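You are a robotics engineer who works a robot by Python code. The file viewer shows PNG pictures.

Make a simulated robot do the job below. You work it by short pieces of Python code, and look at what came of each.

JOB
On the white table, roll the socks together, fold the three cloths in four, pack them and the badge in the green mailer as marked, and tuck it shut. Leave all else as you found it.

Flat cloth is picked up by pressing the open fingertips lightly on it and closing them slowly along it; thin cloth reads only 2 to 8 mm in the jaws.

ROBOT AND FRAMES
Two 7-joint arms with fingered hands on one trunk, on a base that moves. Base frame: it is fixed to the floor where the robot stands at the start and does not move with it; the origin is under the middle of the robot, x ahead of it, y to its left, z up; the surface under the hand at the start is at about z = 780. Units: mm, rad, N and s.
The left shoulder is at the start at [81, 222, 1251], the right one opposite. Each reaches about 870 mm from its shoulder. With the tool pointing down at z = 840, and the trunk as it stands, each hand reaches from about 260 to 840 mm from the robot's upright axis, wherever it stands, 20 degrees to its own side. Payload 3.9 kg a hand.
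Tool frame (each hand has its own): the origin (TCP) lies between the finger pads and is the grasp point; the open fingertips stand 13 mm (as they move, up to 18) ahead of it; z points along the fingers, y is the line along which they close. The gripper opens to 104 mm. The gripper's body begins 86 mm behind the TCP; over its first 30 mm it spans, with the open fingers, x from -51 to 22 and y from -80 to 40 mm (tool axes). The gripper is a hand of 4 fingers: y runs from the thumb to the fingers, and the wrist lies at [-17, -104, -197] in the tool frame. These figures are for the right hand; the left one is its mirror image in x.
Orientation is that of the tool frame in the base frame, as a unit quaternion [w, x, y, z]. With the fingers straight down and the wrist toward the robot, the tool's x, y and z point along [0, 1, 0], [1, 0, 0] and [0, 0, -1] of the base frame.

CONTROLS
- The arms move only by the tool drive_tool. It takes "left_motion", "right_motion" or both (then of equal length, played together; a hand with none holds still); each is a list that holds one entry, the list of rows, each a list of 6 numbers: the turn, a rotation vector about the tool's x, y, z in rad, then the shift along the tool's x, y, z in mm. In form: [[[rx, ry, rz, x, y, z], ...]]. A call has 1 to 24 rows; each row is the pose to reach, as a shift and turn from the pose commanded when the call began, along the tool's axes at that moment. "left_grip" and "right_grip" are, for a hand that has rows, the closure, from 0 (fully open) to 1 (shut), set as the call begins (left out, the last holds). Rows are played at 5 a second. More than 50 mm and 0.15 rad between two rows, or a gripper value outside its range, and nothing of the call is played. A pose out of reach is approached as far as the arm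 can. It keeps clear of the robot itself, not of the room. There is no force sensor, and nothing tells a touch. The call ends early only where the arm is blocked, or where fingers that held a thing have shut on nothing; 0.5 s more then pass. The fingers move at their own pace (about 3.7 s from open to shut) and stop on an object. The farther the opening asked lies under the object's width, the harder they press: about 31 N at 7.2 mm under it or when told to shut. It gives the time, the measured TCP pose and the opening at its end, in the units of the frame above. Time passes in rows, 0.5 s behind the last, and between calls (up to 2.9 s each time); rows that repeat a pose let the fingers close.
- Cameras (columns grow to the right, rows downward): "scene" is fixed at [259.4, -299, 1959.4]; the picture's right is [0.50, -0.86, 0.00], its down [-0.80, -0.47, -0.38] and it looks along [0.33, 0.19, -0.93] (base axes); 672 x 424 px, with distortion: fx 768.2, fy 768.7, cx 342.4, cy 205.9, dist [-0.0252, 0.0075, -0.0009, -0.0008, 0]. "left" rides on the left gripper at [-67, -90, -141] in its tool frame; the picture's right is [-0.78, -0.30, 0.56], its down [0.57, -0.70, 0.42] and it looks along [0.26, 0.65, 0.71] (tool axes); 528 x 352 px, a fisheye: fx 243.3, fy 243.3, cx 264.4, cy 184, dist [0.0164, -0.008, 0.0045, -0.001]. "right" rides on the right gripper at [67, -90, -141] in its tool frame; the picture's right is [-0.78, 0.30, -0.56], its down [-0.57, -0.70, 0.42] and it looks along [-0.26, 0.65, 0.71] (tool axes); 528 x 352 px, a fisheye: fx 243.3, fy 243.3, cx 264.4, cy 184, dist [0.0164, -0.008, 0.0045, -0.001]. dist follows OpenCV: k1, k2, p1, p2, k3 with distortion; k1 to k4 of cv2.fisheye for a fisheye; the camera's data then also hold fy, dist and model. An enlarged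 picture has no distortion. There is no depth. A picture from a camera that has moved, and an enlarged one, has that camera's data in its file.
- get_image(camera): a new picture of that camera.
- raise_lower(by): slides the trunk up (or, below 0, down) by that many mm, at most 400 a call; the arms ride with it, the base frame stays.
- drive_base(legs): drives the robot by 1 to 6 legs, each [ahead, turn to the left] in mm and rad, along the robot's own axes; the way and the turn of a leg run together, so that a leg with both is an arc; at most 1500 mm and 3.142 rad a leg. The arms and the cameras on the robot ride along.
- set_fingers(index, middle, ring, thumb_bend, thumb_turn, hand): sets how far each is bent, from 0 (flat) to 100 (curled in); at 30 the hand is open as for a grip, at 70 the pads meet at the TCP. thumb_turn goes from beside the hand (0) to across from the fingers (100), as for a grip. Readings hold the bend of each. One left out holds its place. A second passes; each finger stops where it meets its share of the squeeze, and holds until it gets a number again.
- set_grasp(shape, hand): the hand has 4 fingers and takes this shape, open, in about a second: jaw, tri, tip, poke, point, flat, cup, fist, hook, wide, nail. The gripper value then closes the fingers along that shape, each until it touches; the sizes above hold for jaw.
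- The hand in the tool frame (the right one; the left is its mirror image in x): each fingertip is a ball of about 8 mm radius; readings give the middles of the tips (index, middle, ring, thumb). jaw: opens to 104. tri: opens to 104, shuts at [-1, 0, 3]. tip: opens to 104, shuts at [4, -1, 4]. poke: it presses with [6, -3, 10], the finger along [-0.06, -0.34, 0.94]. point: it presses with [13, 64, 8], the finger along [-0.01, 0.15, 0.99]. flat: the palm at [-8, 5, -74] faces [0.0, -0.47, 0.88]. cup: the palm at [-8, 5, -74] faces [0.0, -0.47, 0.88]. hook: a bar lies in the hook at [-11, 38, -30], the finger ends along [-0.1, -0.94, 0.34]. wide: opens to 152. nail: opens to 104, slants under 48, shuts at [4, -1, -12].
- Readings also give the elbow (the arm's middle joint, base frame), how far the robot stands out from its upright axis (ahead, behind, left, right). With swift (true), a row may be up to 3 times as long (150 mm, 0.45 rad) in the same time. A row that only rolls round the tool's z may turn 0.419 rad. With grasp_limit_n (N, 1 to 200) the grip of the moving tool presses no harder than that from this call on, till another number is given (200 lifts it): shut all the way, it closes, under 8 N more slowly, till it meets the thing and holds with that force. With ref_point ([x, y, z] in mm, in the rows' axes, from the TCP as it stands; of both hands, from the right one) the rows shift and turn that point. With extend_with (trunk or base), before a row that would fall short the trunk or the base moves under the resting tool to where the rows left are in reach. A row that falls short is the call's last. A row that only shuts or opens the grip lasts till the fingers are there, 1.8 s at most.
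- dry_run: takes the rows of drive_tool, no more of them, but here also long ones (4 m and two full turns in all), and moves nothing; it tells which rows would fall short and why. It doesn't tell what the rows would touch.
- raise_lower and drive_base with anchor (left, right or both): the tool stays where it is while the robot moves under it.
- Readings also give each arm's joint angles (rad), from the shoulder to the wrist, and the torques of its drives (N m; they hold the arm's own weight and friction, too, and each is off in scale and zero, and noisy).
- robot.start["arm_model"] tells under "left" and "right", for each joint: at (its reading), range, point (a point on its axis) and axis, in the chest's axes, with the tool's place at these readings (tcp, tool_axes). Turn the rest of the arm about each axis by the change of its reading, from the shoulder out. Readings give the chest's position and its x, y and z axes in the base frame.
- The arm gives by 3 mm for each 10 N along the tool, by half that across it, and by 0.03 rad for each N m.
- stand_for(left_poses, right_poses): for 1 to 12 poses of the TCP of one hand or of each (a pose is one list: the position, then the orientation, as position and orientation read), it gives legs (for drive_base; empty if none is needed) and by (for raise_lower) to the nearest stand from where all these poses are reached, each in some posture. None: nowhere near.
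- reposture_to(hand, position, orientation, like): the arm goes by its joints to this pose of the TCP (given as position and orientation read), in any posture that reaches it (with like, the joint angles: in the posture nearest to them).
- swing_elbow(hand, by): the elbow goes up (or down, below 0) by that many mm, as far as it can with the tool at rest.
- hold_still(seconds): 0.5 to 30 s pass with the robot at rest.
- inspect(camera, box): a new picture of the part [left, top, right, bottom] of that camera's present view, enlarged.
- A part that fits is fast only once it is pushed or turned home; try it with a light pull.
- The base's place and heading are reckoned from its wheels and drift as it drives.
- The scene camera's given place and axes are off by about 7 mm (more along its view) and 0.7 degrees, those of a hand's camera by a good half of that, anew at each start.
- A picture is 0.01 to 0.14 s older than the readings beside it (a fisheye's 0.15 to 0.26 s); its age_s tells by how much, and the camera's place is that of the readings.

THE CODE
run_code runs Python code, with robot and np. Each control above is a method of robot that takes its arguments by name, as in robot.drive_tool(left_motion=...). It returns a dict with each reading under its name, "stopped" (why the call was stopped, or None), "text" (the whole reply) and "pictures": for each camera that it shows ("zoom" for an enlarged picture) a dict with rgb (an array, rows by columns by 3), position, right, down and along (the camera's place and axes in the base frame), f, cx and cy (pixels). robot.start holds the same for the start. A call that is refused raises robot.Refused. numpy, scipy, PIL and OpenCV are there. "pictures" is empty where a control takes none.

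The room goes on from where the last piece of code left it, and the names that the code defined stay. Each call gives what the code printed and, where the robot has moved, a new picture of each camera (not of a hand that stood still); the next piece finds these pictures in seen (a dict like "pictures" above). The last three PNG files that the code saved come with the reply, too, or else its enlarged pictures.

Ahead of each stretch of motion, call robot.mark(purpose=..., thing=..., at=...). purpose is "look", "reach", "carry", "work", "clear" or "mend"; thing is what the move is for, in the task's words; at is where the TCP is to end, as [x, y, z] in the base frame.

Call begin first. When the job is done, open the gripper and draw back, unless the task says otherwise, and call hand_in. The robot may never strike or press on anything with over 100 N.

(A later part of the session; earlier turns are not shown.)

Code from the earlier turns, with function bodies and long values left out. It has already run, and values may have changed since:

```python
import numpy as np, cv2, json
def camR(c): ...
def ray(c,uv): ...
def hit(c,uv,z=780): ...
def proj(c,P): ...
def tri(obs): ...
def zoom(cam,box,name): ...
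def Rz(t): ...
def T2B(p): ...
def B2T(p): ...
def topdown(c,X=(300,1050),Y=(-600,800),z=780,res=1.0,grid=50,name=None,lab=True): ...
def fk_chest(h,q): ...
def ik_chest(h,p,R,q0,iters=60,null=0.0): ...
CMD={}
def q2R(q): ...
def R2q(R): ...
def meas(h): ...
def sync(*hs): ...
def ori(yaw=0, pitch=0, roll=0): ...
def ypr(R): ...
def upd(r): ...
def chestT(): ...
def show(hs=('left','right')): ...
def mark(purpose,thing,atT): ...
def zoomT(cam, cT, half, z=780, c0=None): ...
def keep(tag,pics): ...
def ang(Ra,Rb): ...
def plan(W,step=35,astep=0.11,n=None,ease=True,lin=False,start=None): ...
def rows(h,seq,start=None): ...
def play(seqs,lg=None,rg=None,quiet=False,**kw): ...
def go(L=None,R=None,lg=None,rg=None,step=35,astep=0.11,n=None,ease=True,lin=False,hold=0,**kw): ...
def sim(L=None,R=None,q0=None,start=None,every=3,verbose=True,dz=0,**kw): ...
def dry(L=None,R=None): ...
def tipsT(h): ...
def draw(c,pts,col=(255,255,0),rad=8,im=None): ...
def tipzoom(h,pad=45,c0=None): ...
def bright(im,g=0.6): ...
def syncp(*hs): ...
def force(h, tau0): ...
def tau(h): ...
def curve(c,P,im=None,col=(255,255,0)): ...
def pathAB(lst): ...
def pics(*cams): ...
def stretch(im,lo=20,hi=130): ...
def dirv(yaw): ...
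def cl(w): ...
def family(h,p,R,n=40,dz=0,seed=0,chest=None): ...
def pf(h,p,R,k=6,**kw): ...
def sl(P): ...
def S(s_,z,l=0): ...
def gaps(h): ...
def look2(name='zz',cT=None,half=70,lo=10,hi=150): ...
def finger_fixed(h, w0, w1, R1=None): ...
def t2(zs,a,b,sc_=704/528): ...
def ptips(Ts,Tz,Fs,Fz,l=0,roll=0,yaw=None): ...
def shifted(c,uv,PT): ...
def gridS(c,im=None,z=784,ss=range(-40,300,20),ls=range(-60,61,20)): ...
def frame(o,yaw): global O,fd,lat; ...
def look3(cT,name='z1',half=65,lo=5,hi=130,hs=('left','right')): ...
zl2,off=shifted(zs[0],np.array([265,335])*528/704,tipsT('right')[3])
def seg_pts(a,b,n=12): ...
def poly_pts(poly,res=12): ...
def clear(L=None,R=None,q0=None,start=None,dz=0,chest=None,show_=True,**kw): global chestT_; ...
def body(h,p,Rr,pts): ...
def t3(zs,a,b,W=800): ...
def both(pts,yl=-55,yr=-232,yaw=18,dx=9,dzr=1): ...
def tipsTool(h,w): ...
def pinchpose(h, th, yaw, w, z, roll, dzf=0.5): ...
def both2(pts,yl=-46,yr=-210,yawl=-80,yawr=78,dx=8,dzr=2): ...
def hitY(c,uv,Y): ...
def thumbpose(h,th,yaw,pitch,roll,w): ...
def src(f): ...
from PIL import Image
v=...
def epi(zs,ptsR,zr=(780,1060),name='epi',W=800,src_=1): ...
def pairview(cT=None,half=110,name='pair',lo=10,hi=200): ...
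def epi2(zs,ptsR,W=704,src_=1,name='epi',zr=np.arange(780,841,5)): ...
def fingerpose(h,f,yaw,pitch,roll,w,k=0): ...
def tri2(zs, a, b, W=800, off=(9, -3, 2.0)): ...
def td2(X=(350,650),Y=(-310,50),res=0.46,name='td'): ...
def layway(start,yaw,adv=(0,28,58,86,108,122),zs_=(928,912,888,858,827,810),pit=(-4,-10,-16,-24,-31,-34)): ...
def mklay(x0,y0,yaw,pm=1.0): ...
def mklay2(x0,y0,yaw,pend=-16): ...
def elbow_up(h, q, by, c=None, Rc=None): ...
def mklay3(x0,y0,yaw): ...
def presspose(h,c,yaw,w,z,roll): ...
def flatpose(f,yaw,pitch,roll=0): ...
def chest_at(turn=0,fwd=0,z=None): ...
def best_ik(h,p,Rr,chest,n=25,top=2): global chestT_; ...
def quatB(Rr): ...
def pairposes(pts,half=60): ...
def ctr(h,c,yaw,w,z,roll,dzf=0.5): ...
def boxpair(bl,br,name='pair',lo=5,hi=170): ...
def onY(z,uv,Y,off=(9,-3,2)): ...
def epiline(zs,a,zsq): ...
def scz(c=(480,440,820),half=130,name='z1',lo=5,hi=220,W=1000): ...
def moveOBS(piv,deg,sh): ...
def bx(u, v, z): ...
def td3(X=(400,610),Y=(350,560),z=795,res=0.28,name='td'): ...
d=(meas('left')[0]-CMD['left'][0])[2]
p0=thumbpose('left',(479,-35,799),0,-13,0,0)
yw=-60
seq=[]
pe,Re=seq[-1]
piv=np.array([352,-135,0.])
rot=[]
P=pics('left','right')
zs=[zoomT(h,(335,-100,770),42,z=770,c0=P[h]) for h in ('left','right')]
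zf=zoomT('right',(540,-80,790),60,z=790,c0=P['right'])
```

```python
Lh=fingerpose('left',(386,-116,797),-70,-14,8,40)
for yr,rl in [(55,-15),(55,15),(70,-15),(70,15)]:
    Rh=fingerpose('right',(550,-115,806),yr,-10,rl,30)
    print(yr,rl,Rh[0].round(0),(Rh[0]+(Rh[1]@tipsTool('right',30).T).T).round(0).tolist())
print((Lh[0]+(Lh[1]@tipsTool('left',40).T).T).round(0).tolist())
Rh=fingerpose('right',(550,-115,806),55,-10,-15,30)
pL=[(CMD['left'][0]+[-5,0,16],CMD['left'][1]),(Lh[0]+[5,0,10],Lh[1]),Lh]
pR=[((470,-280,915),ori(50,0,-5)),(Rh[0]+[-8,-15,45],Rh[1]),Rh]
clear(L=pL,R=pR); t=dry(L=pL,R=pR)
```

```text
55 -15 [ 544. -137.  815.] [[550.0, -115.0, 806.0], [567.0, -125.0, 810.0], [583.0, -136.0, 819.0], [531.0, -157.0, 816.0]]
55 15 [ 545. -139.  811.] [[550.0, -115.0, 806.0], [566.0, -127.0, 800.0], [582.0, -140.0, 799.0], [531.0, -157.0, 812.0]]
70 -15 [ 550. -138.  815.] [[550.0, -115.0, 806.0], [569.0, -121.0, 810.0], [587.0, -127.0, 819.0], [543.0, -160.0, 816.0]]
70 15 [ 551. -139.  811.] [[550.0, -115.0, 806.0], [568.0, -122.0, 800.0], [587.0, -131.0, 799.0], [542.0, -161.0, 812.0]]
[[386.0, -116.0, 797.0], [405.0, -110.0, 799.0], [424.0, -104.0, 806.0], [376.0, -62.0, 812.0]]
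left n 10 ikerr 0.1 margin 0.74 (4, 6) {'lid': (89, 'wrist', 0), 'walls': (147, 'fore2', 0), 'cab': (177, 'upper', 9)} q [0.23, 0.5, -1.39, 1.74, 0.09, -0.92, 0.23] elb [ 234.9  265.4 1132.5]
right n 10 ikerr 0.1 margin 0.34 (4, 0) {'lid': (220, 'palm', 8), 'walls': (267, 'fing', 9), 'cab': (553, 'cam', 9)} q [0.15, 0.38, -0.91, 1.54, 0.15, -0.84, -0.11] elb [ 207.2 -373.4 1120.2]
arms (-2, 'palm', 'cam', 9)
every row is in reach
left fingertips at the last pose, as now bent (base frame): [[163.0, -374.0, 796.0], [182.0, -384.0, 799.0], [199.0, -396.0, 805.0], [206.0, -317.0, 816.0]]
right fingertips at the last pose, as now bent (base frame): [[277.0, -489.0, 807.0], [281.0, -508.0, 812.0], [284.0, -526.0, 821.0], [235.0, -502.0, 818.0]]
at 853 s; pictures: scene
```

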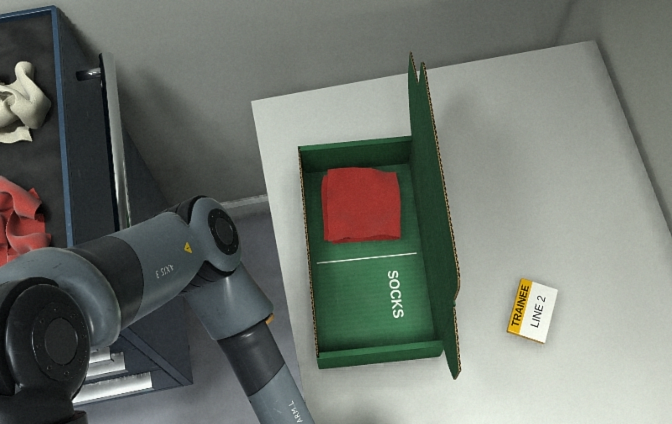

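```python
Lh=fingerpose('left',(384,-116,797),-70,-7,7,40)
print((Lh[0]+(Lh[1]@tipsTool('left',40).T).T).round(0).tolist())
pL=[(CMD['left'][0]+[-5,0,16],CMD['left'][1]),(Lh[0]+[5,0,10],Lh[1]),Lh]
for yr,rl in [(80,-7),(92,-7)]:
    Rh=fingerpose('right',(550,-115,806),yr,-8,rl,30)
    print((Rh[0]+(Rh[1]@tipsTool('right',30).T).T).round(0).tolist())
    pR=[((475,-285,915),ori(60,0,-3)),(Rh[0]+[-8,-20,45],Rh[1]),Rh]
    clear(L=pL,R=pR); t=dry(L=pL,R=pR)
```

```text
[[384.0, -116.0, 797.0], [403.0, -110.0, 799.0], [422.0, -103.0, 805.0], [373.0, -61.0, 805.0]]
[[550.0, -115.0, 806.0], [570.0, -118.0, 808.0], [590.0, -121.0, 814.0], [551.0, -161.0, 814.0]]
left n 10 ikerr 0.1 margin 0.73 (4, 7) {'lid': (89, 'wrist', 0), 'walls': (147, 'fore2', 0), 'cab': (158, 'upper', 9)} q [0.14, 0.54, -1.33, 1.75, 0.04, -0.75, 0.2] elb [ 209.6  279.9 1132.9]
right n 10 ikerr 0.0 margin 0.35 (4, 0) {'lid': (227, 'fing', 8), 'walls': (273, 'fing', 9), 'cab': (608, 'fing', 9)} q [0.38, 0.52, -1.01, 1.49, 0.84, -0.8, -0.68] elb [ 272.6 -405.4 1155.6]
arms (75, 'palm', 'cam', 9)
every row is in reach
left fingertips at the last pose, as now bent (base frame): [[162.0, -373.0, 797.0], [181.0, -382.0, 799.0], [198.0, -394.0, 806.0], [205.0, -314.0, 808.0]]
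right fingertips at the last pose, as now bent (base frame): [[277.0, -489.0, 807.0], [289.0, -505.0, 809.0], [299.0, -522.0, 816.0], [244.0, -520.0, 815.0]]
[[550.0, -115.0, 806.0], [570.0, -114.0, 808.0], [590.0, -113.0, 814.0], [560.0, -160.0, 814.0]]
left n 10 ikerr 0.1 margin 0.73 (4, 7) {'lid': (90, 'wrist', 0), 'walls': (147, 'fore2', 0), 'cab': (158, 'upper', 9)} q [0.14, 0.54, -1.33, 1.75, 0.04, -0.75, 0.2] elb [ 209.7  279.9 1132.9]
right n 10 ikerr 0.0 margin 0.36 (4, 0) {'lid': (225, 'fing', 8), 'walls': (271, 'fing', 9), 'cab': (606, 'fing', 9)} q [0.47, 0.52, -1.04, 1.43, 1.04, -0.84, -0.96] elb [ 295.1 -402.6 1166.8]
arms (78, 'fing', 'fing', 6)
every row is in reach
left fingertips at the last pose, as now bent (base frame): [[162.0, -373.0, 797.0], [181.0, -382.0, 799.0], [198.0, -394.0, 806.0], [205.0, -314.0, 808.0]]
right fingertips at the last pose, as now bent (base frame): [[277.0, -489.0, 807.0], [292.0, -503.0, 809.0], [305.0, -517.0, 816.0], [251.0, -526.0, 815.0]]
at 853 s; pictures: scene
```

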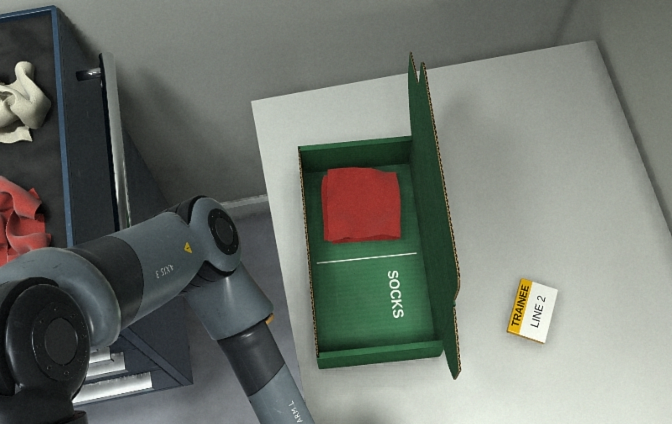

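```python
mark('mend','purple cloth',(553,-138,815))
Rh=fingerpose('right',(551,-120,808),80,-8,-7,30)
pR=[((475,-285,915),ori(60,0,-3)),(Rh[0]+[-8,-20,45],Rh[1]),Rh]
go(L=pL,R=pR,lg=cl(40),step=28)
print(np.round(tipsT('left'),0),np.round(tipsT('right'),0))
P=td2(X=(290,600),Y=(-190,60),res=0.4)
zs=look3((530,-100,790),name='z1',half=50,lo=5,hi=190)
```

```text
left p [383.  -89.6 806.2] ypr [-69.9  -6.9   7. ] w 38.2 dcmd [ 0.3 -1.7  1.5] elb [ 213.6  281.  1133.2] q [0.16, 0.55, -1.35, 1.75, 0.04, -0.76, 0.22]
right p [ 555.3 -143.2  817.7] ypr [79.8 -8.1 -7.1] w 29.7 dcmd [-0.2 -0.3  2.2] elb [ 271.6 -411.3 1157. ] q [0.38, 0.55, -1.0, 1.51, 0.85, -0.81, -0.68]
chest [  81.3  -63.4 1390.8] head -1.4 t 856.2 stopped None
[[ 384. -117.  798.]
 [ 403. -112.  799.]
 [ 422. -104.  807.]
 [ 373.  -62.  807.]] [[ 550. -121.  809.]
 [ 571. -124.  812.]
 [ 590. -126.  818.]
 [ 552. -166.  818.]]
at 856 s; pictures: scene, right, left, td.png, z1.png
```

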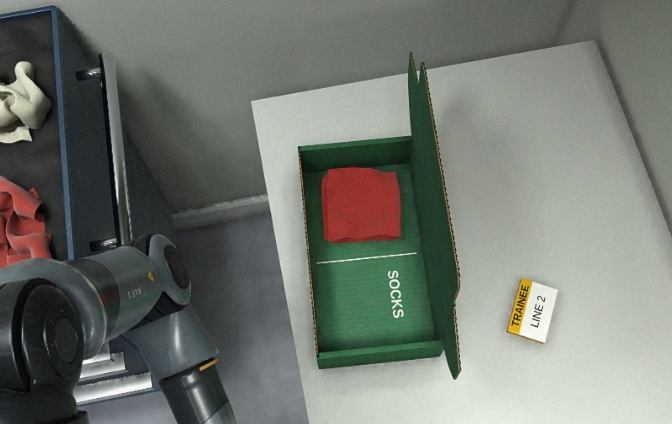

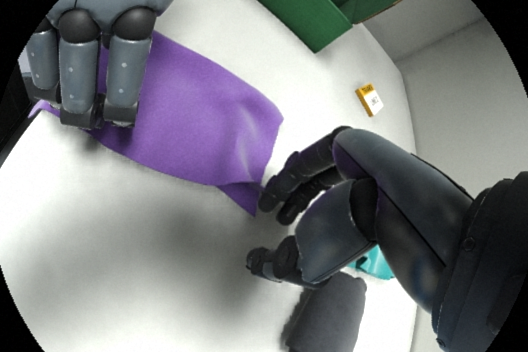

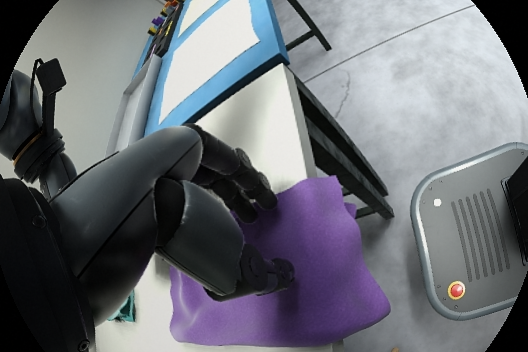

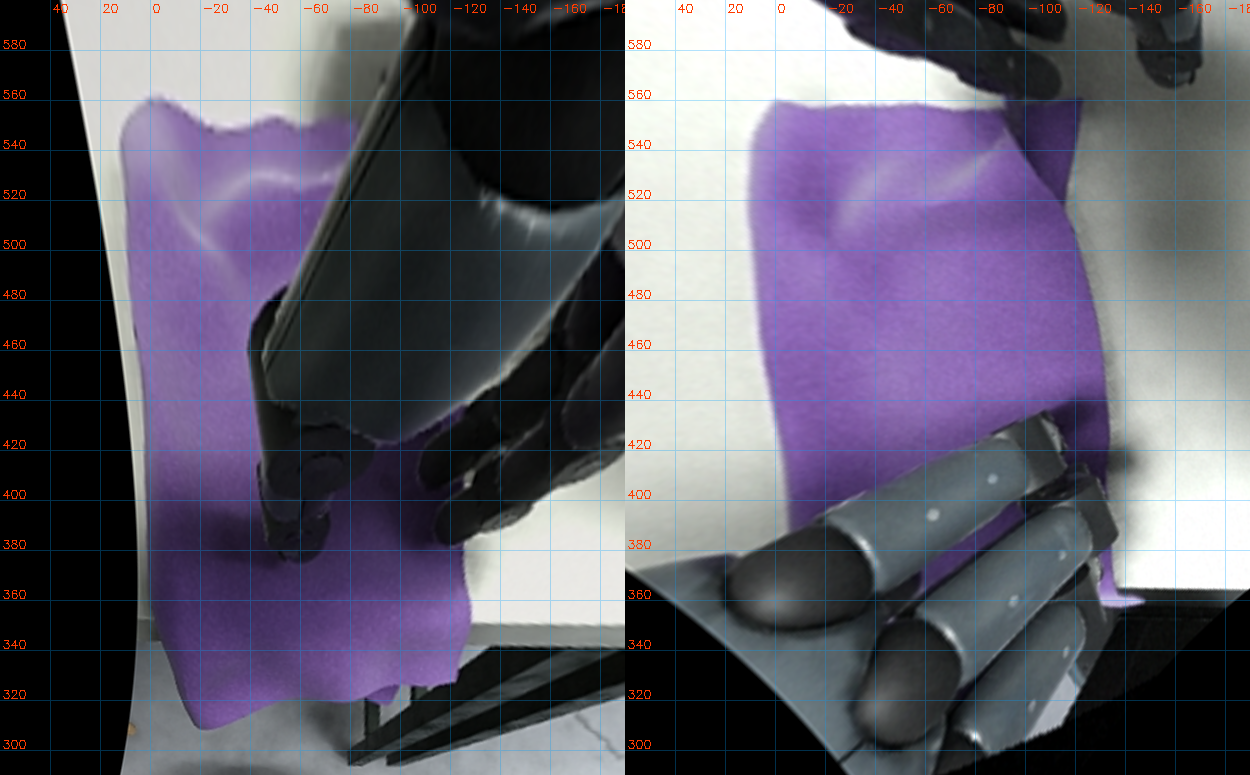

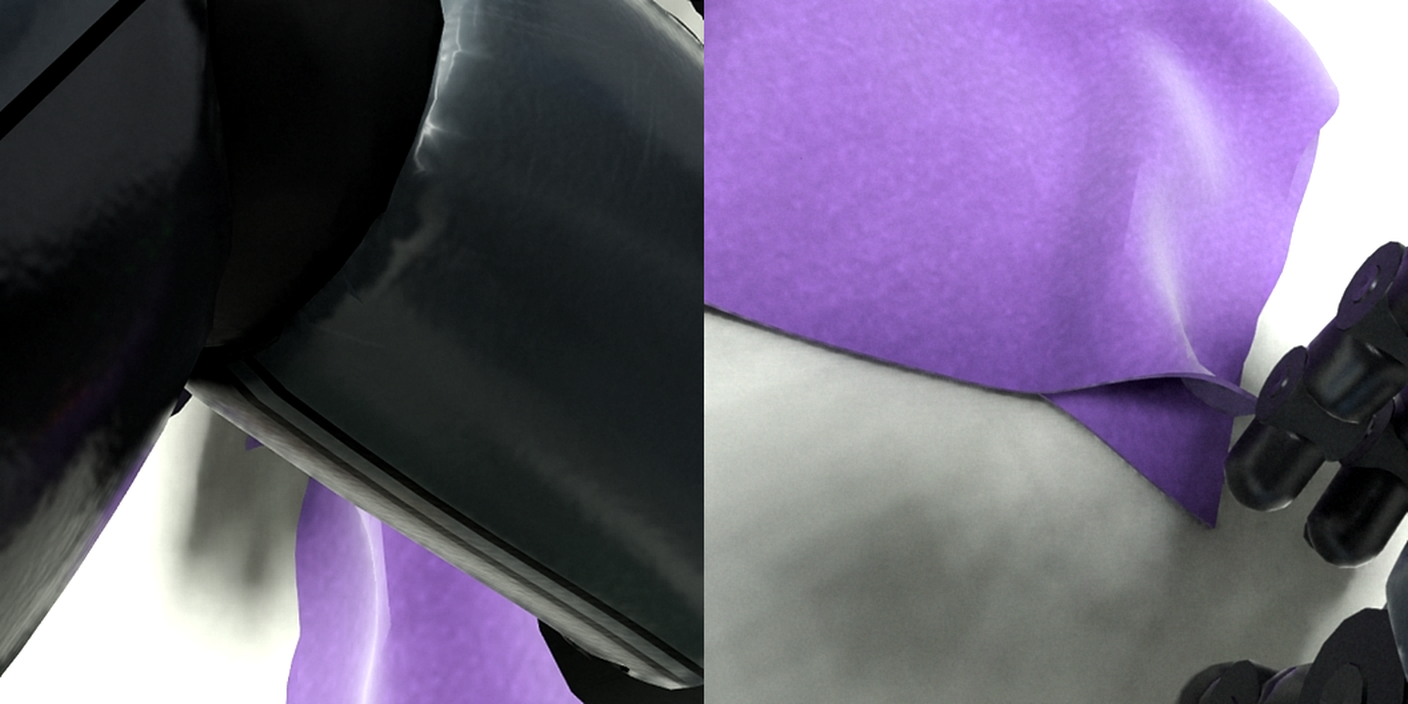

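```python
mark('mend','purple cloth',(553,-136,795))
Rd=fingerpose('right',(549,-114,786),80,-8,-7,30)
Ld=fingerpose('left',(386,-112,788),-70,-7,7,40)
go(L=[Ld],R=[(Rd[0]+[0,-4,10],Rd[1]),Rd],n=4)
print(np.round(tipsT('left'),1),np.round(tipsT('right'),1))
zs=look3((540,-105,790),name='z1',half=45,lo=5,hi=190,hs=('right',))
```

```text
left p [384.9 -85.2 797.1] ypr [-69.9  -6.9   7. ] w 38.2 dcmd [ 0.2 -1.3  1.4] elb [ 213.6  281.  1133.2] q [0.16, 0.55, -1.34, 1.72, 0.04, -0.73, 0.22]
right p [ 553.9 -136.6  797.6] ypr [80.  -7.9 -7.1] w 29.6 dcmd [0.4 0.3 4.1] elb [ 273.9 -398.4 1152. ] q [0.39, 0.5, -1.02, 1.43, 0.85, -0.76, -0.7]
chest [  80.5  -63.6 1390.9] head -1.4 t 857.5 stopped None
[[ 385.5 -112.7  788.7]
 [ 404.7 -107.8  790.3]
 [ 424.  -100.1  797.5]
 [ 375.   -58.   797.6]] [[ 548.7 -116.1  790.4]
 [ 569.3 -117.1  792.1]
 [ 588.5 -119.3  798.1]
 [ 550.2 -159.1  797.8]]
at 858 s; pictures: scene, right, left, z1.png
```

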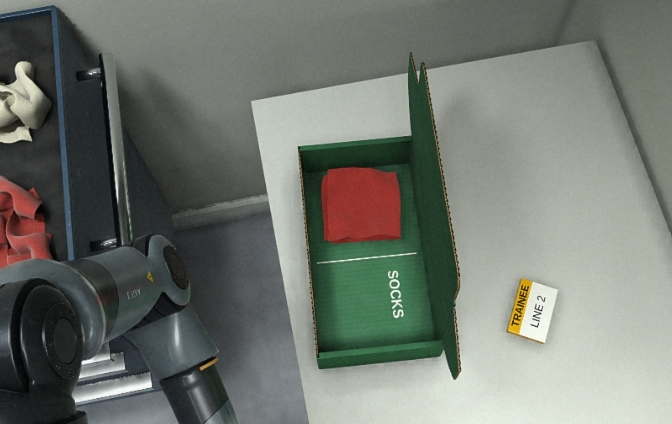

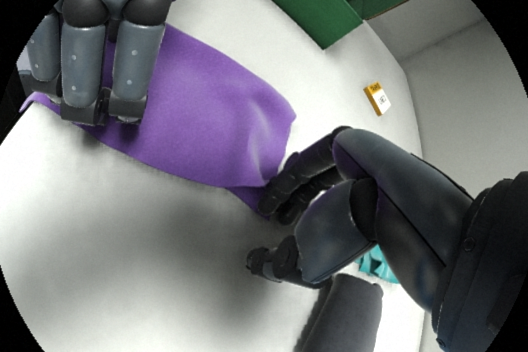

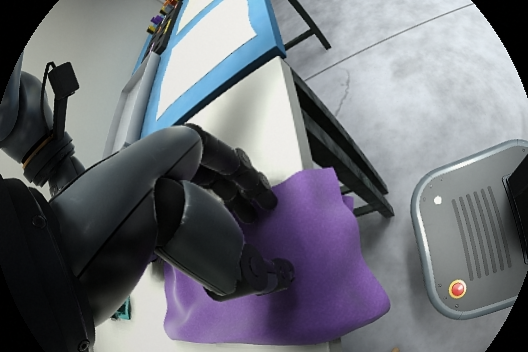

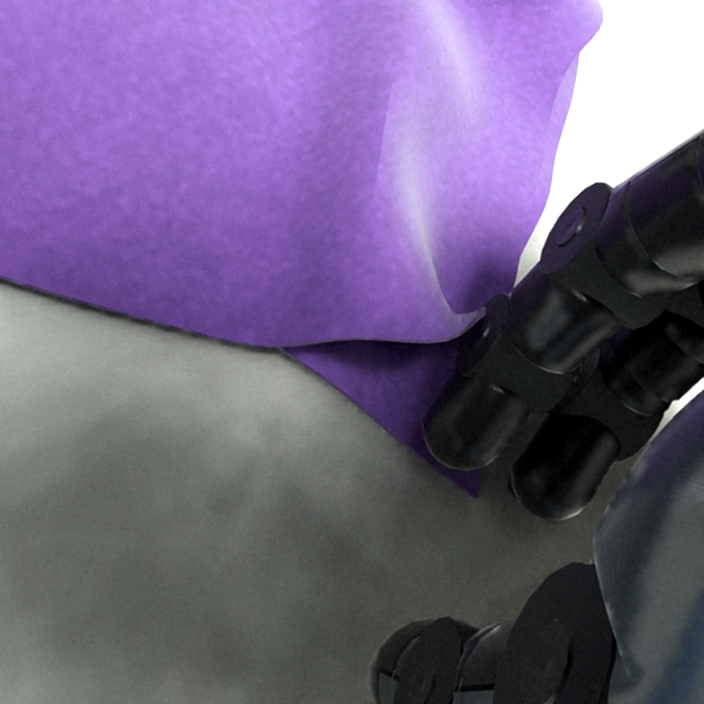

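```python
mark('mend','purple cloth',(370,-72,794))
p,Rr=CMD['left']
seq=[(p+[0,0,-2.2],Rr)]+[(p+np.array([-15,12,0])*s_+[0,0,-2.2],Rr) for s_ in (0.1,0.3,0.55,0.8,1.0)]
play({'left':seq})
print(np.round(tipsT('left'),1),np.round(tipsT('right'),1))
P=td2(X=(290,600),Y=(-190,60),res=0.4)
zs=[zoomT('left',(335,-90,770),55,z=770,c0=P['left']),zoomT('right',(500,-90,790),80,z=790,c0=P['right'])]
Image.fromarray(np.hstack([stretch(z['rgb'],5,190) for z in zs])).resize((1600,800),Image.LANCZOS).save('pair.png')
```

```text
left p [369.  -73.8 796.2] ypr [-69.9  -6.7   6.9] w 38.8 dcmd [-0.8 -1.9  2.7] elb [ 200.1  291.3 1136. ] q [0.11, 0.58, -1.34, 1.76, -0.0, -0.71, 0.23]
chest [  79.9  -63.7 1390.9] head -1.4 t 859.3 stopped None
[[ 370.5 -102.4  787.9]
 [ 388.7  -96.4  789.4]
 [ 408.1  -88.7  796.6]
 [ 359.1  -46.6  796.6]] [[ 548.2 -114.4  790.2]
 [ 569.1 -117.3  792.6]
 [ 588.3 -119.5  798.7]
 [ 550.  -159.4  798.3]]
at 859 s; pictures: scene, left, td.png, pair.png
```

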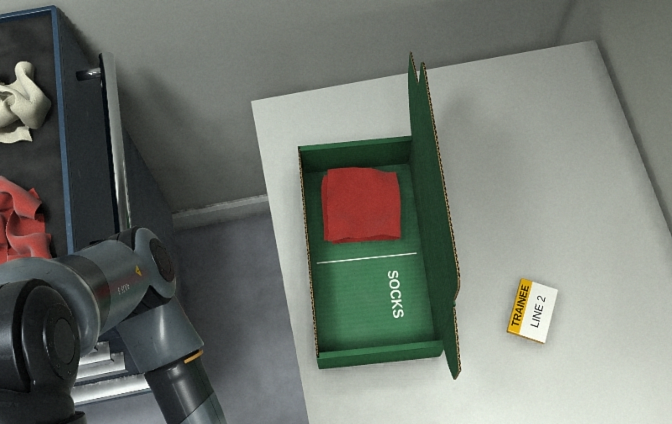

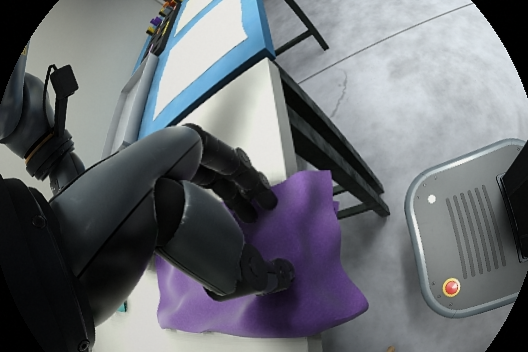

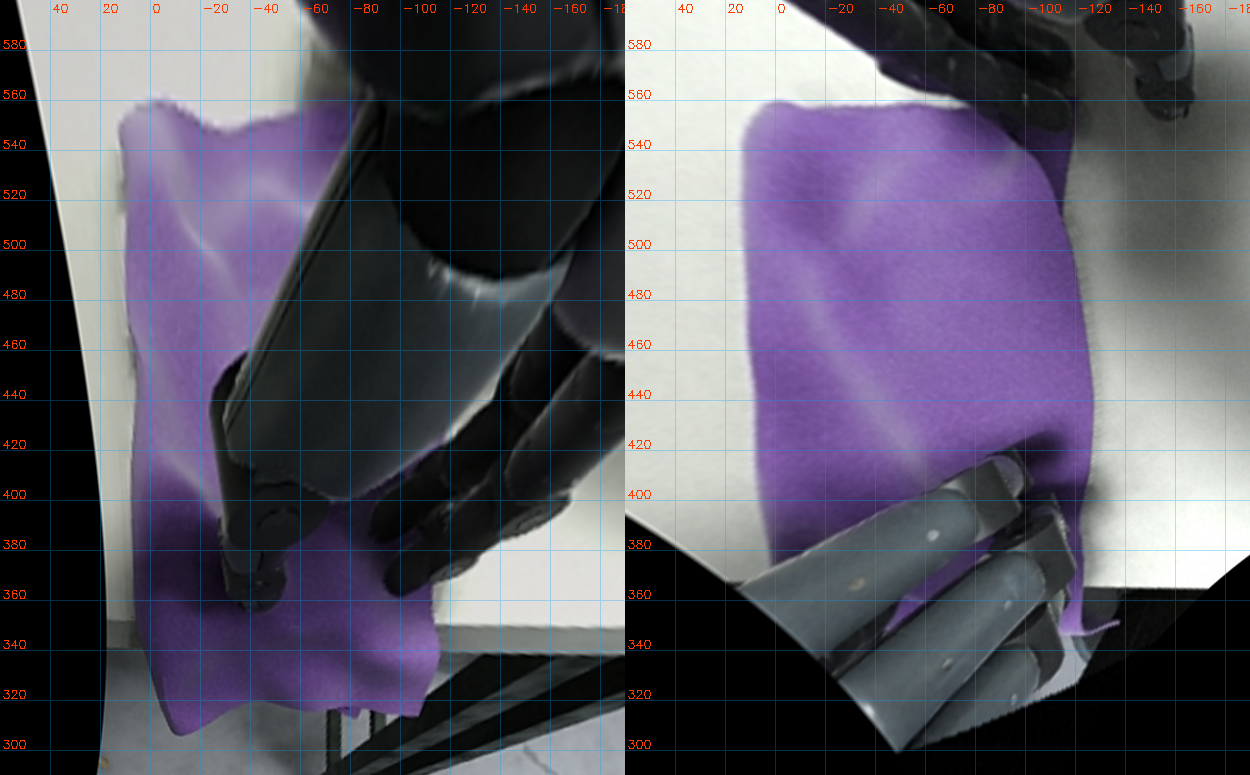

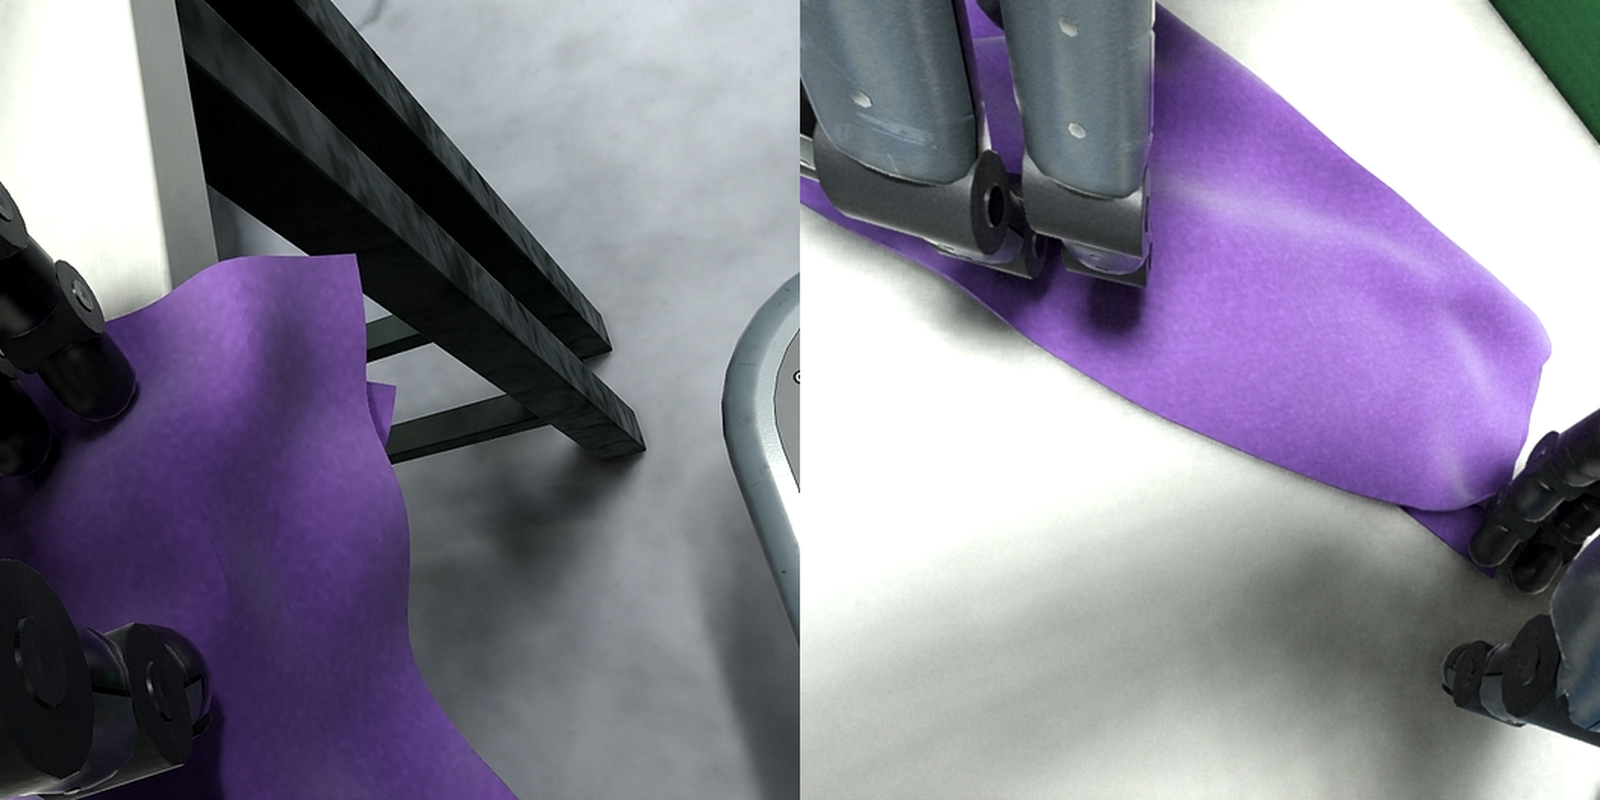

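```python
PIT=64
pre=thumbpose('left',(290,-53,738),0,PIT,0,80)
print(pre[0])
pL=[(CMD['left'][0]+[-4,0,28],ori(-64,0,5)),((335,-60,845),ori(-30,25,2)),((308,-54,820),ori(-6,52,0)),pre]
clear(L=pL); t=dry(L=pL)
sc=[thumbpose('left',t_,0,PIT,0,80) for t_ in [(320,-53,716),(354,-53,712),(346,-53,745),(338,-53,770)]]
clear(L=pL+sc); t=dry(L=pL+sc)
```

```text
[308.3 -53.  782.9]
left n 17 ikerr 5.5 margin 0.03 (2, 11) {'lid': (192, 'wrist', 0), 'walls': (184, 'fore2', 0), 'cab': (113, 'elbow', 3)} q [-0.11, -0.26, -1.73, 0.25, 1.57, 1.86, -0.54] elb [ 120.4   54.2 1121.5]
arms (88, 'fing', 'cam', 1)
left hand would fall short: row 4 (row 4: the arm is stretched; short by 8.0 mm and 0.052 rad; the last pose is in reach with the trunk moved by -100.0 mm; with extend_with the robot looks for a place from which the rows are in reach)
left fingertips at the last pose, as now bent (base frame): [[168.0, -285.0, 808.0], [183.0, -272.0, 808.0], [196.0, -255.0, 810.0], [157.0, -260.0, 757.0]]
left n 21 ikerr 23.2 margin 0.03 (2, 11) {'lid': (192, 'wrist', 0), 'walls': (184, 'fore2', 0), 'cab': (113, 'elbow', 3)} q [-0.04, -0.37, -1.54, 0.06, 1.43, 1.82, -0.45] elb [ 142.8   25.2 1132.6]
arms (88, 'fing', 'cam', 1)
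left hand would fall short: row 4, 5, 6, 7 (row 4: the arm is stretched; short by 8.0 mm and 0.052 rad; another posture of the arm reaches the last pose; with extend_with the robot looks for a place from which the rows are in reach)
left fingertips at the last pose, as now bent (base frame): [[200.0, -321.0, 840.0], [215.0, -308.0, 840.0], [228.0, -291.0, 841.0], [189.0, -296.0, 789.0]]
at 859 s; pictures: scene
```

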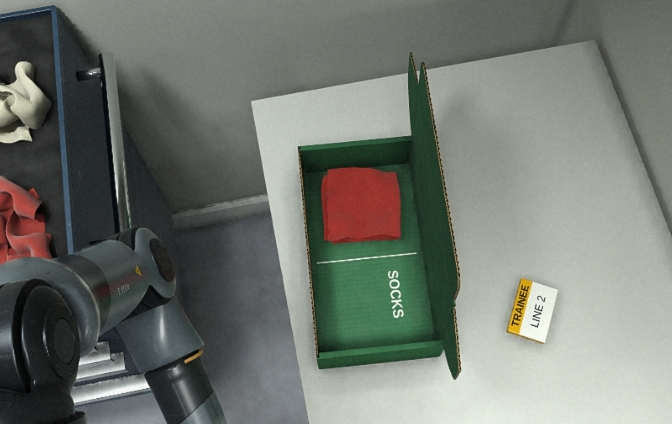

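```python
mark('mend','purple cloth',(290,-53,783))
pl,Rl=CMD['left']; pr,Rr=CMD['right']
play({'left':[(pl+[d,0,0],Rl) for d in (3,7,10)],'right':[(pr+[d,0,0],Rr) for d in (3,7,10)]},quiet=True)
pl,Rl=CMD['left']; pr,Rr=CMD['right']
pre=thumbpose('left',(280,-53,738),0,PIT,0,80)
DZ=100
pL=[(pl+[-2,0,30],ori(-66,-2,5)),((345,-62,865),ori(-32,22,2)),((310,-54,882),ori(-6,50,0)),(pre[0]+[0,0,DZ],pre[1])]
pR=[(pr+[0,-6,30],Rr),((505,-215,915),ori(70,0,-4)),((430,-300,975),ori(55,2,0)),((400,-325,890+DZ),ori(52,2,0))]
res=clear(L=pL,R=pR); t=dry(L=pL,R=pR)
if 'every row' in t:
    go(L=pL,R=pR,lg=cl(80),step=30,astep=0.12)
```

```text
left n 17 ikerr 0.3 margin 0.03 (1, 9) {'lid': (182, 'wrist', 0), 'walls': (183, 'fore2', 0), 'cab': (116, 'elbow', 3)} q [-0.91, -0.24, -0.57, 1.16, -0.08, 1.33, -0.44] elb [ -37.6   53.5 1190.9]
right n 17 ikerr 0.1 margin 0.09 (4, 16) {'lid': (229, 'fing', 1), 'walls': (274, 'fing', 0), 'cab': (615, 'fing', 0)} q [-0.63, 1.4, -0.2, 2.43, 1.08, -0.49, -0.31] elb [  69.1 -566.7 1348.4]
arms (94, 'palm', 'cam', 0)
every row is in reach
left fingertips at the last pose, as now bent (base frame): [[161.0, -277.0, 906.0], [176.0, -264.0, 908.0], [190.0, -248.0, 910.0], [151.0, -252.0, 857.0]]
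right fingertips at the last pose, as now bent (base frame): [[45.0, -505.0, 988.0], [45.0, -525.0, 988.0], [45.0, -545.0, 992.0], [-2.0, -517.0, 987.0]]
left p [298.5 -53.8 884.9] ypr [ 0.1 64.2 -0.4] w 80.8 dcmd [ 0.2 -0.8  2. ] elb [  64.6  205.8 1118.9] q [-0.34, 0.27, -1.23, 1.04, -2.15, -1.62, 2.46]
right p [ 399.9 -325.8  991.3] ypr [52.   2.2 -0.1] w 29.6 dcmd [-0.1 -0.8  1.3] elb [  63.7 -563.6 1345.1] q [-0.65, 1.37, -0.17, 2.43, 1.08, -0.51, -0.33]
chest [  81.1  -63.9 1391.8] head -1.4 t 864.9 stopped None
at 865 s; pictures: scene, right, left
```

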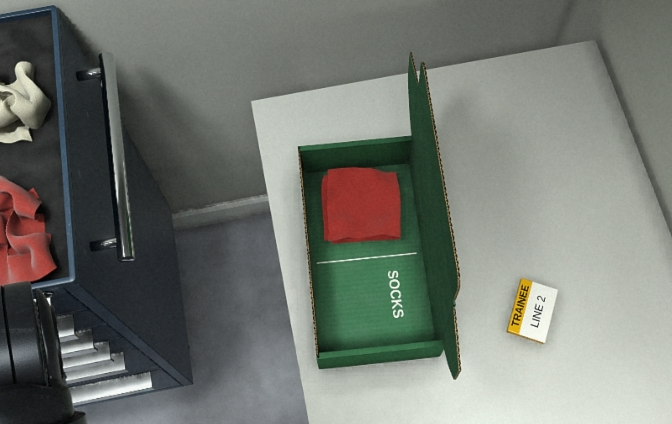

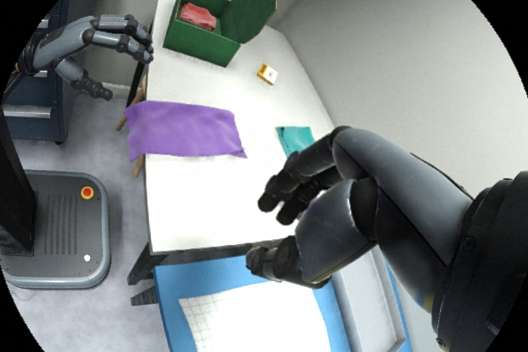

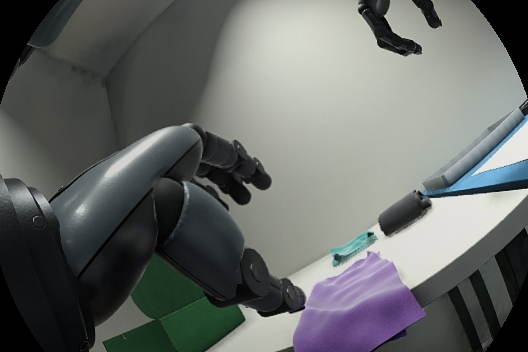

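```python
P=td2(X=(290,600),Y=(-190,60),res=0.4)
zs=pairview((345,-55,770),half=75,lo=5,hi=190)
```

```text
at 865 s; pictures: td.png, pair.png
```

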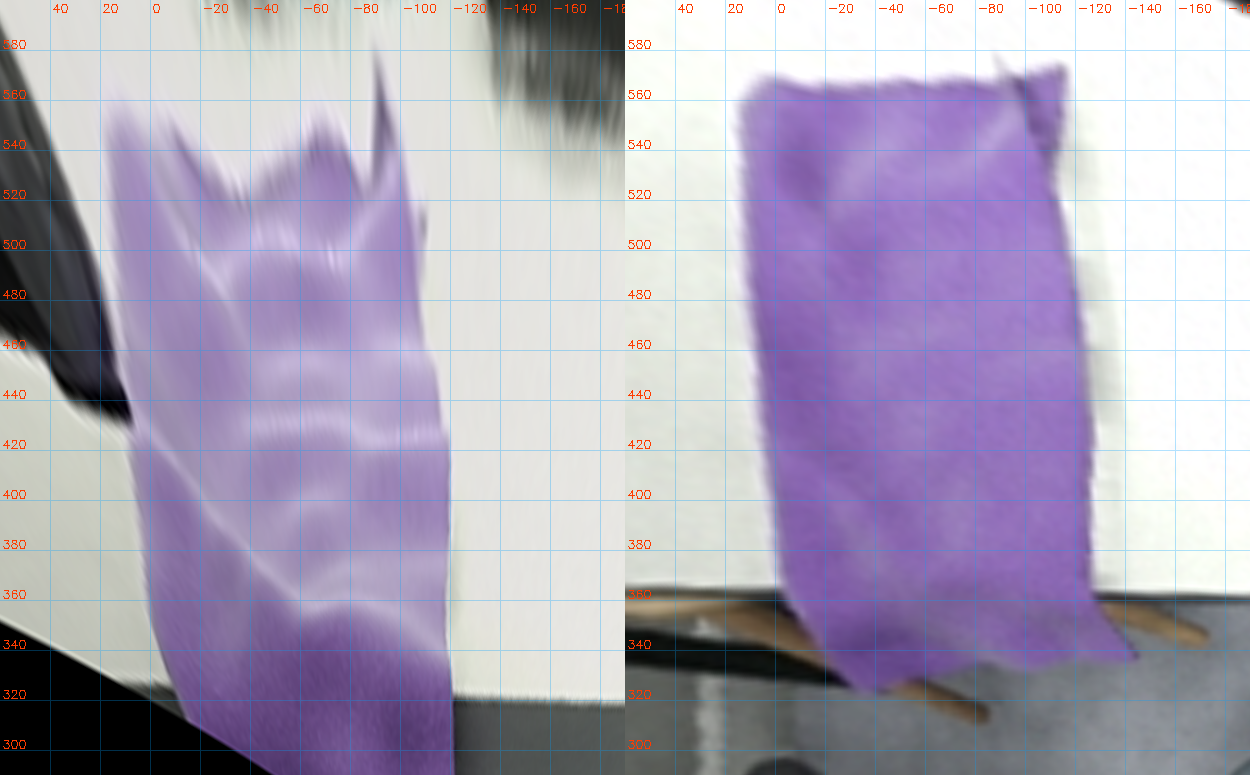

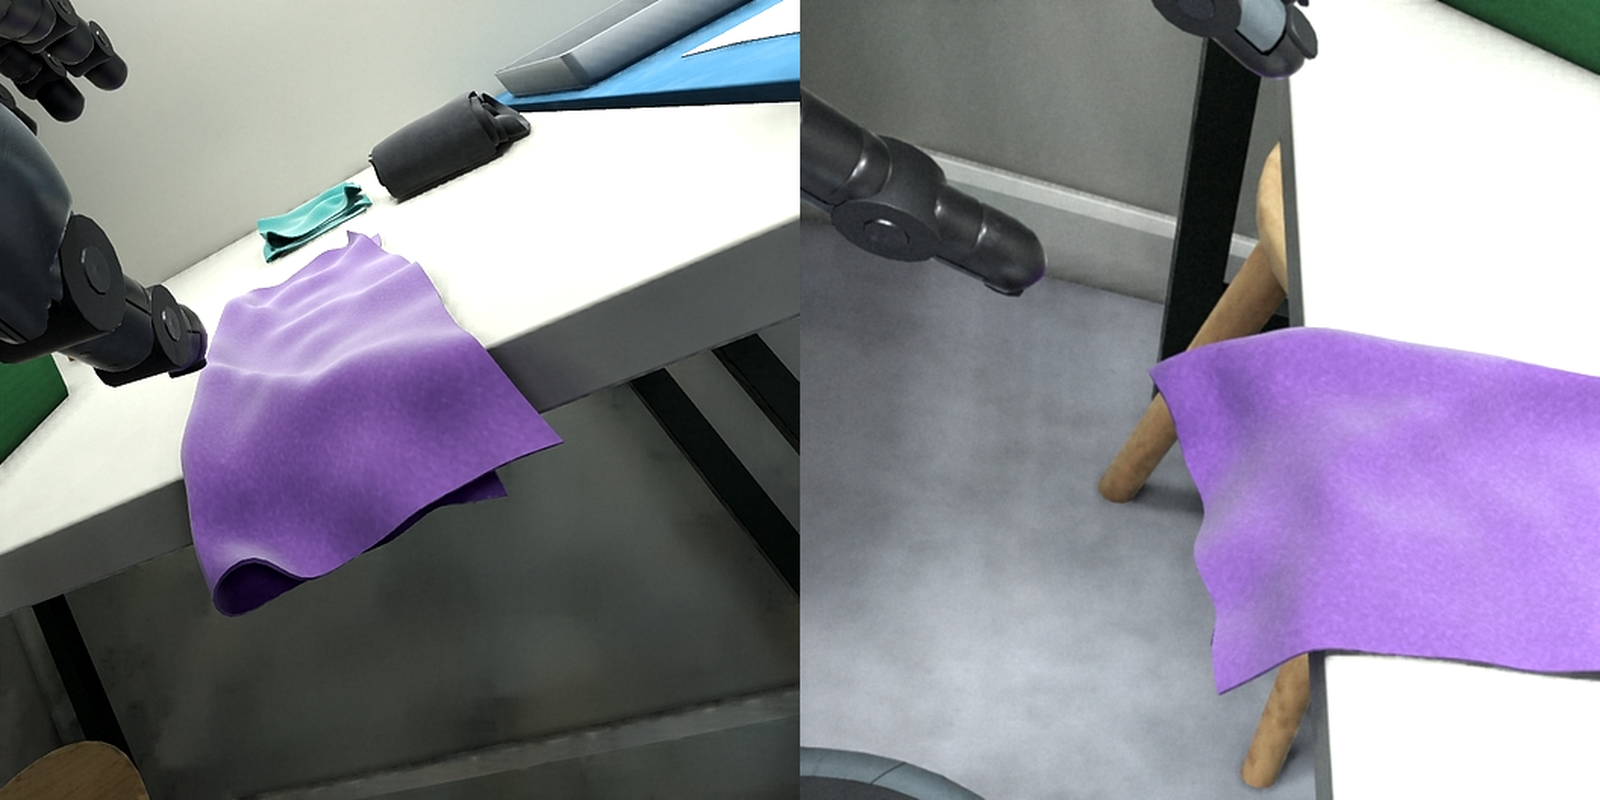

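```python
tp=tipsT('left'); print(tp.round(1))
def ray(z,uv,k):
    s=800/528; uv=(np.array(uv,float)-[800*k,0])/s
    p0=B2T(np.array(z['position'],float)); p1=B2T(hit(z,uv,600)); d=p1-p0; return p0,d/np.linalg.norm(d)
p0,d=ray(zs[1],(1015,258),1); v=tp[3]-p0; miss=d*(v@d)-v; print('thumb miss (right - left)',miss.round(1),d.round(2))
p0,d=ray(zs[1],(1278,48),1); v=tp[0]-p0; miss2=d*(v@d)-v; print('index miss',miss2.round(1))
off=miss
for a,b in [((563,442),(1218,692)),((218,600),(1152,372)),((420,512),(1197,550)),((490,350),(1322,652)),((310,578),(1190,470))]:
    print(a,tri2(zs,a,b,off=off))
# table edge in the left picture: upper and lower line, cut with the plane X=Xe
for Xe in (345,352,358):
    o=[]
    for uv in [(520,337),(560,410),(150,492),(150,560)]:
        p0,d=ray(zs[0],uv,0); o.append((p0+d*(Xe-p0[0])/d[0]).round(0).tolist())
    print(Xe,o)
p0,d=ray(zs[1],(1328,700),1); p0=p0-off; print([(p0+d*(z-p0[2])/d[2]).round(0).tolist() for z in (770,776,783)])
```

```text
[[323.1 -64.5 926.7]
 [324.1 -43.1 926.3]
 [319.9 -19.7 926.9]
 [278.9 -53.5 839.5]]
Traceback (most recent call last):
  File "code399", line 5, in <module>
    p0,d=ray(zs[1],(1015,258),1); v=tp[3]-p0; miss=d*(v@d)-v; print('thumb miss (right - left)',miss.round(1),d.round(2))
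         ~~~^^^^^^^^^^^^^^^^^^^^
  File "code399", line 4, in ray
    p0=B2T(np.array(z['position'],float)); p1=B2T(hit(z,uv,600)); d=p1-p0; return p0,d/np.linalg.norm(d)
                                                  ~~~^^^^^^^^^^
  File "code2", line 22, in hit
    d=ray(c,uv); p=np.array(c['position'],float)
TypeError: ray() missing 1 required positional argument: 'k'
at 865 s; pictures: none, as the robot has not moved
```

```python
import linecache
L_=linecache.cache['code2'][2]; i=4; j=i+1
while L_[j].startswith(' ') : j+=1
exec(''.join(L_[i:j])); print(''.join(L_[j-3:j]))
def pray(z,uv,k):
    s=800/528; uv=(np.array(uv,float)-[800*k,0])/s
    p0=B2T(np.array(z['position'],float)); p1=B2T(hit(z,uv,600)); d=p1-p0; return p0,d/np.linalg.norm(d)
p0,d=pray(zs[1],(1015,258),1); v=tp[3]-p0; miss=d*(v@d)-v; print('thumb miss (right - left)',miss.round(1),d.round(2))
p0,d=pray(zs[1],(1278,48),1); v=tp[0]-p0; miss2=d*(v@d)-v; print('index miss',miss2.round(1))
offLR=miss
for a,b in [((563,442),(1218,692)),((218,600),(1152,372)),((420,512),(1197,550)),((490,350),(1322,652)),((310,578),(1190,470))]:
    print(a,tri2(zs,a,b,off=offLR))
for Xe in (345,352,358):
    o=[]
    for uv in [(520,337),(560,410),(150,492),(150,560)]:
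        p0,d=pray(zs[0],uv,0); o.append((p0+d*(Xe-p0[0])/d[0]).round(0).tolist())
    print(Xe,o)
p0,d=pray(zs[1],(1328,700),1); p0=p0-offLR; print([(p0+d*(z-p0[2])/d[2]).round(0).tolist() for z in (770,776,783)])
```

```text
d=np.c_[xy,np.ones(len(xy))]
    d=d@camR(c).T
    return d/np.linalg.norm(d,axis=1)[:,None]

thumb miss (right - left) [11.7 -3.3 -3.3] [ 0.   0.7 -0.7]
index miss [10.1 -3.2 -2.3]
(563, 442) (array([ 330. , -121.5,  751.6]), array([2.2, 2.2]))
(218, 600) (array([315.7,  -2.8, 753. ]), array([2.4, 2.4]))
(420, 512) (array([325.6, -73.2, 751.9]), array([4.3, 4.3]))
(490, 350) (array([ 354. , -119. ,  771.2]), array([4.2, 4.2]))
(310, 578) (array([326.5, -31.3, 743. ]), array([1.7, 1.7]))
345 [[345.0, -132.0, 772.0], [345.0, -129.0, 749.0], [345.0, 19.0, 775.0], [345.0, 33.0, 753.0]]
352 [[352.0, -133.0, 769.0], [352.0, -129.0, 746.0], [352.0, 24.0, 772.0], [352.0, 38.0, 750.0]]
358 [[358.0, -133.0, 767.0], [358.0, -129.0, 742.0], [358.0, 28.0, 769.0], [358.0, 43.0, 747.0]]
[[356.0, -130.0, 770.0], [355.0, -134.0, 776.0], [354.0, -138.0, 783.0]]
at 865 s; pictures: none, as the robot has not moved
```

```python
mark('reach','purple cloth',(298,-53,783))
upd(robot.raise_lower(by=-100)); sync(); show()
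print(tipsT('left').round(1))
zs=pairview((330,-55,760),half=75,lo=5,hi=170)
```

```text
left p [298.4 -54.1 785.1] ypr [-0.  64.  -0.2] w 80.8 dcmd [0. 0. 0.] elb [  62.5  206.5 1019.1] q [-0.34, 0.27, -1.22, 1.04, -2.15, -1.62, 2.46]
right p [ 400.3 -325.4  892.6] ypr [52.   2.1 -0.2] w 29.6 dcmd [0. 0. 0.] elb [  64.5 -564.1 1244.9] q [-0.65, 1.38, -0.17, 2.43, 1.09, -0.52, -0.33]
chest [  80.9  -63.2 1291.4] head -1.4 t 866.7 stopped None
[[323.1 -64.8 826.8]
 [324.1 -43.4 826.4]
 [319.9 -20.  827. ]
 [278.6 -53.7 739.8]]
at 867 s; pictures: scene, right, left, pair.png
```

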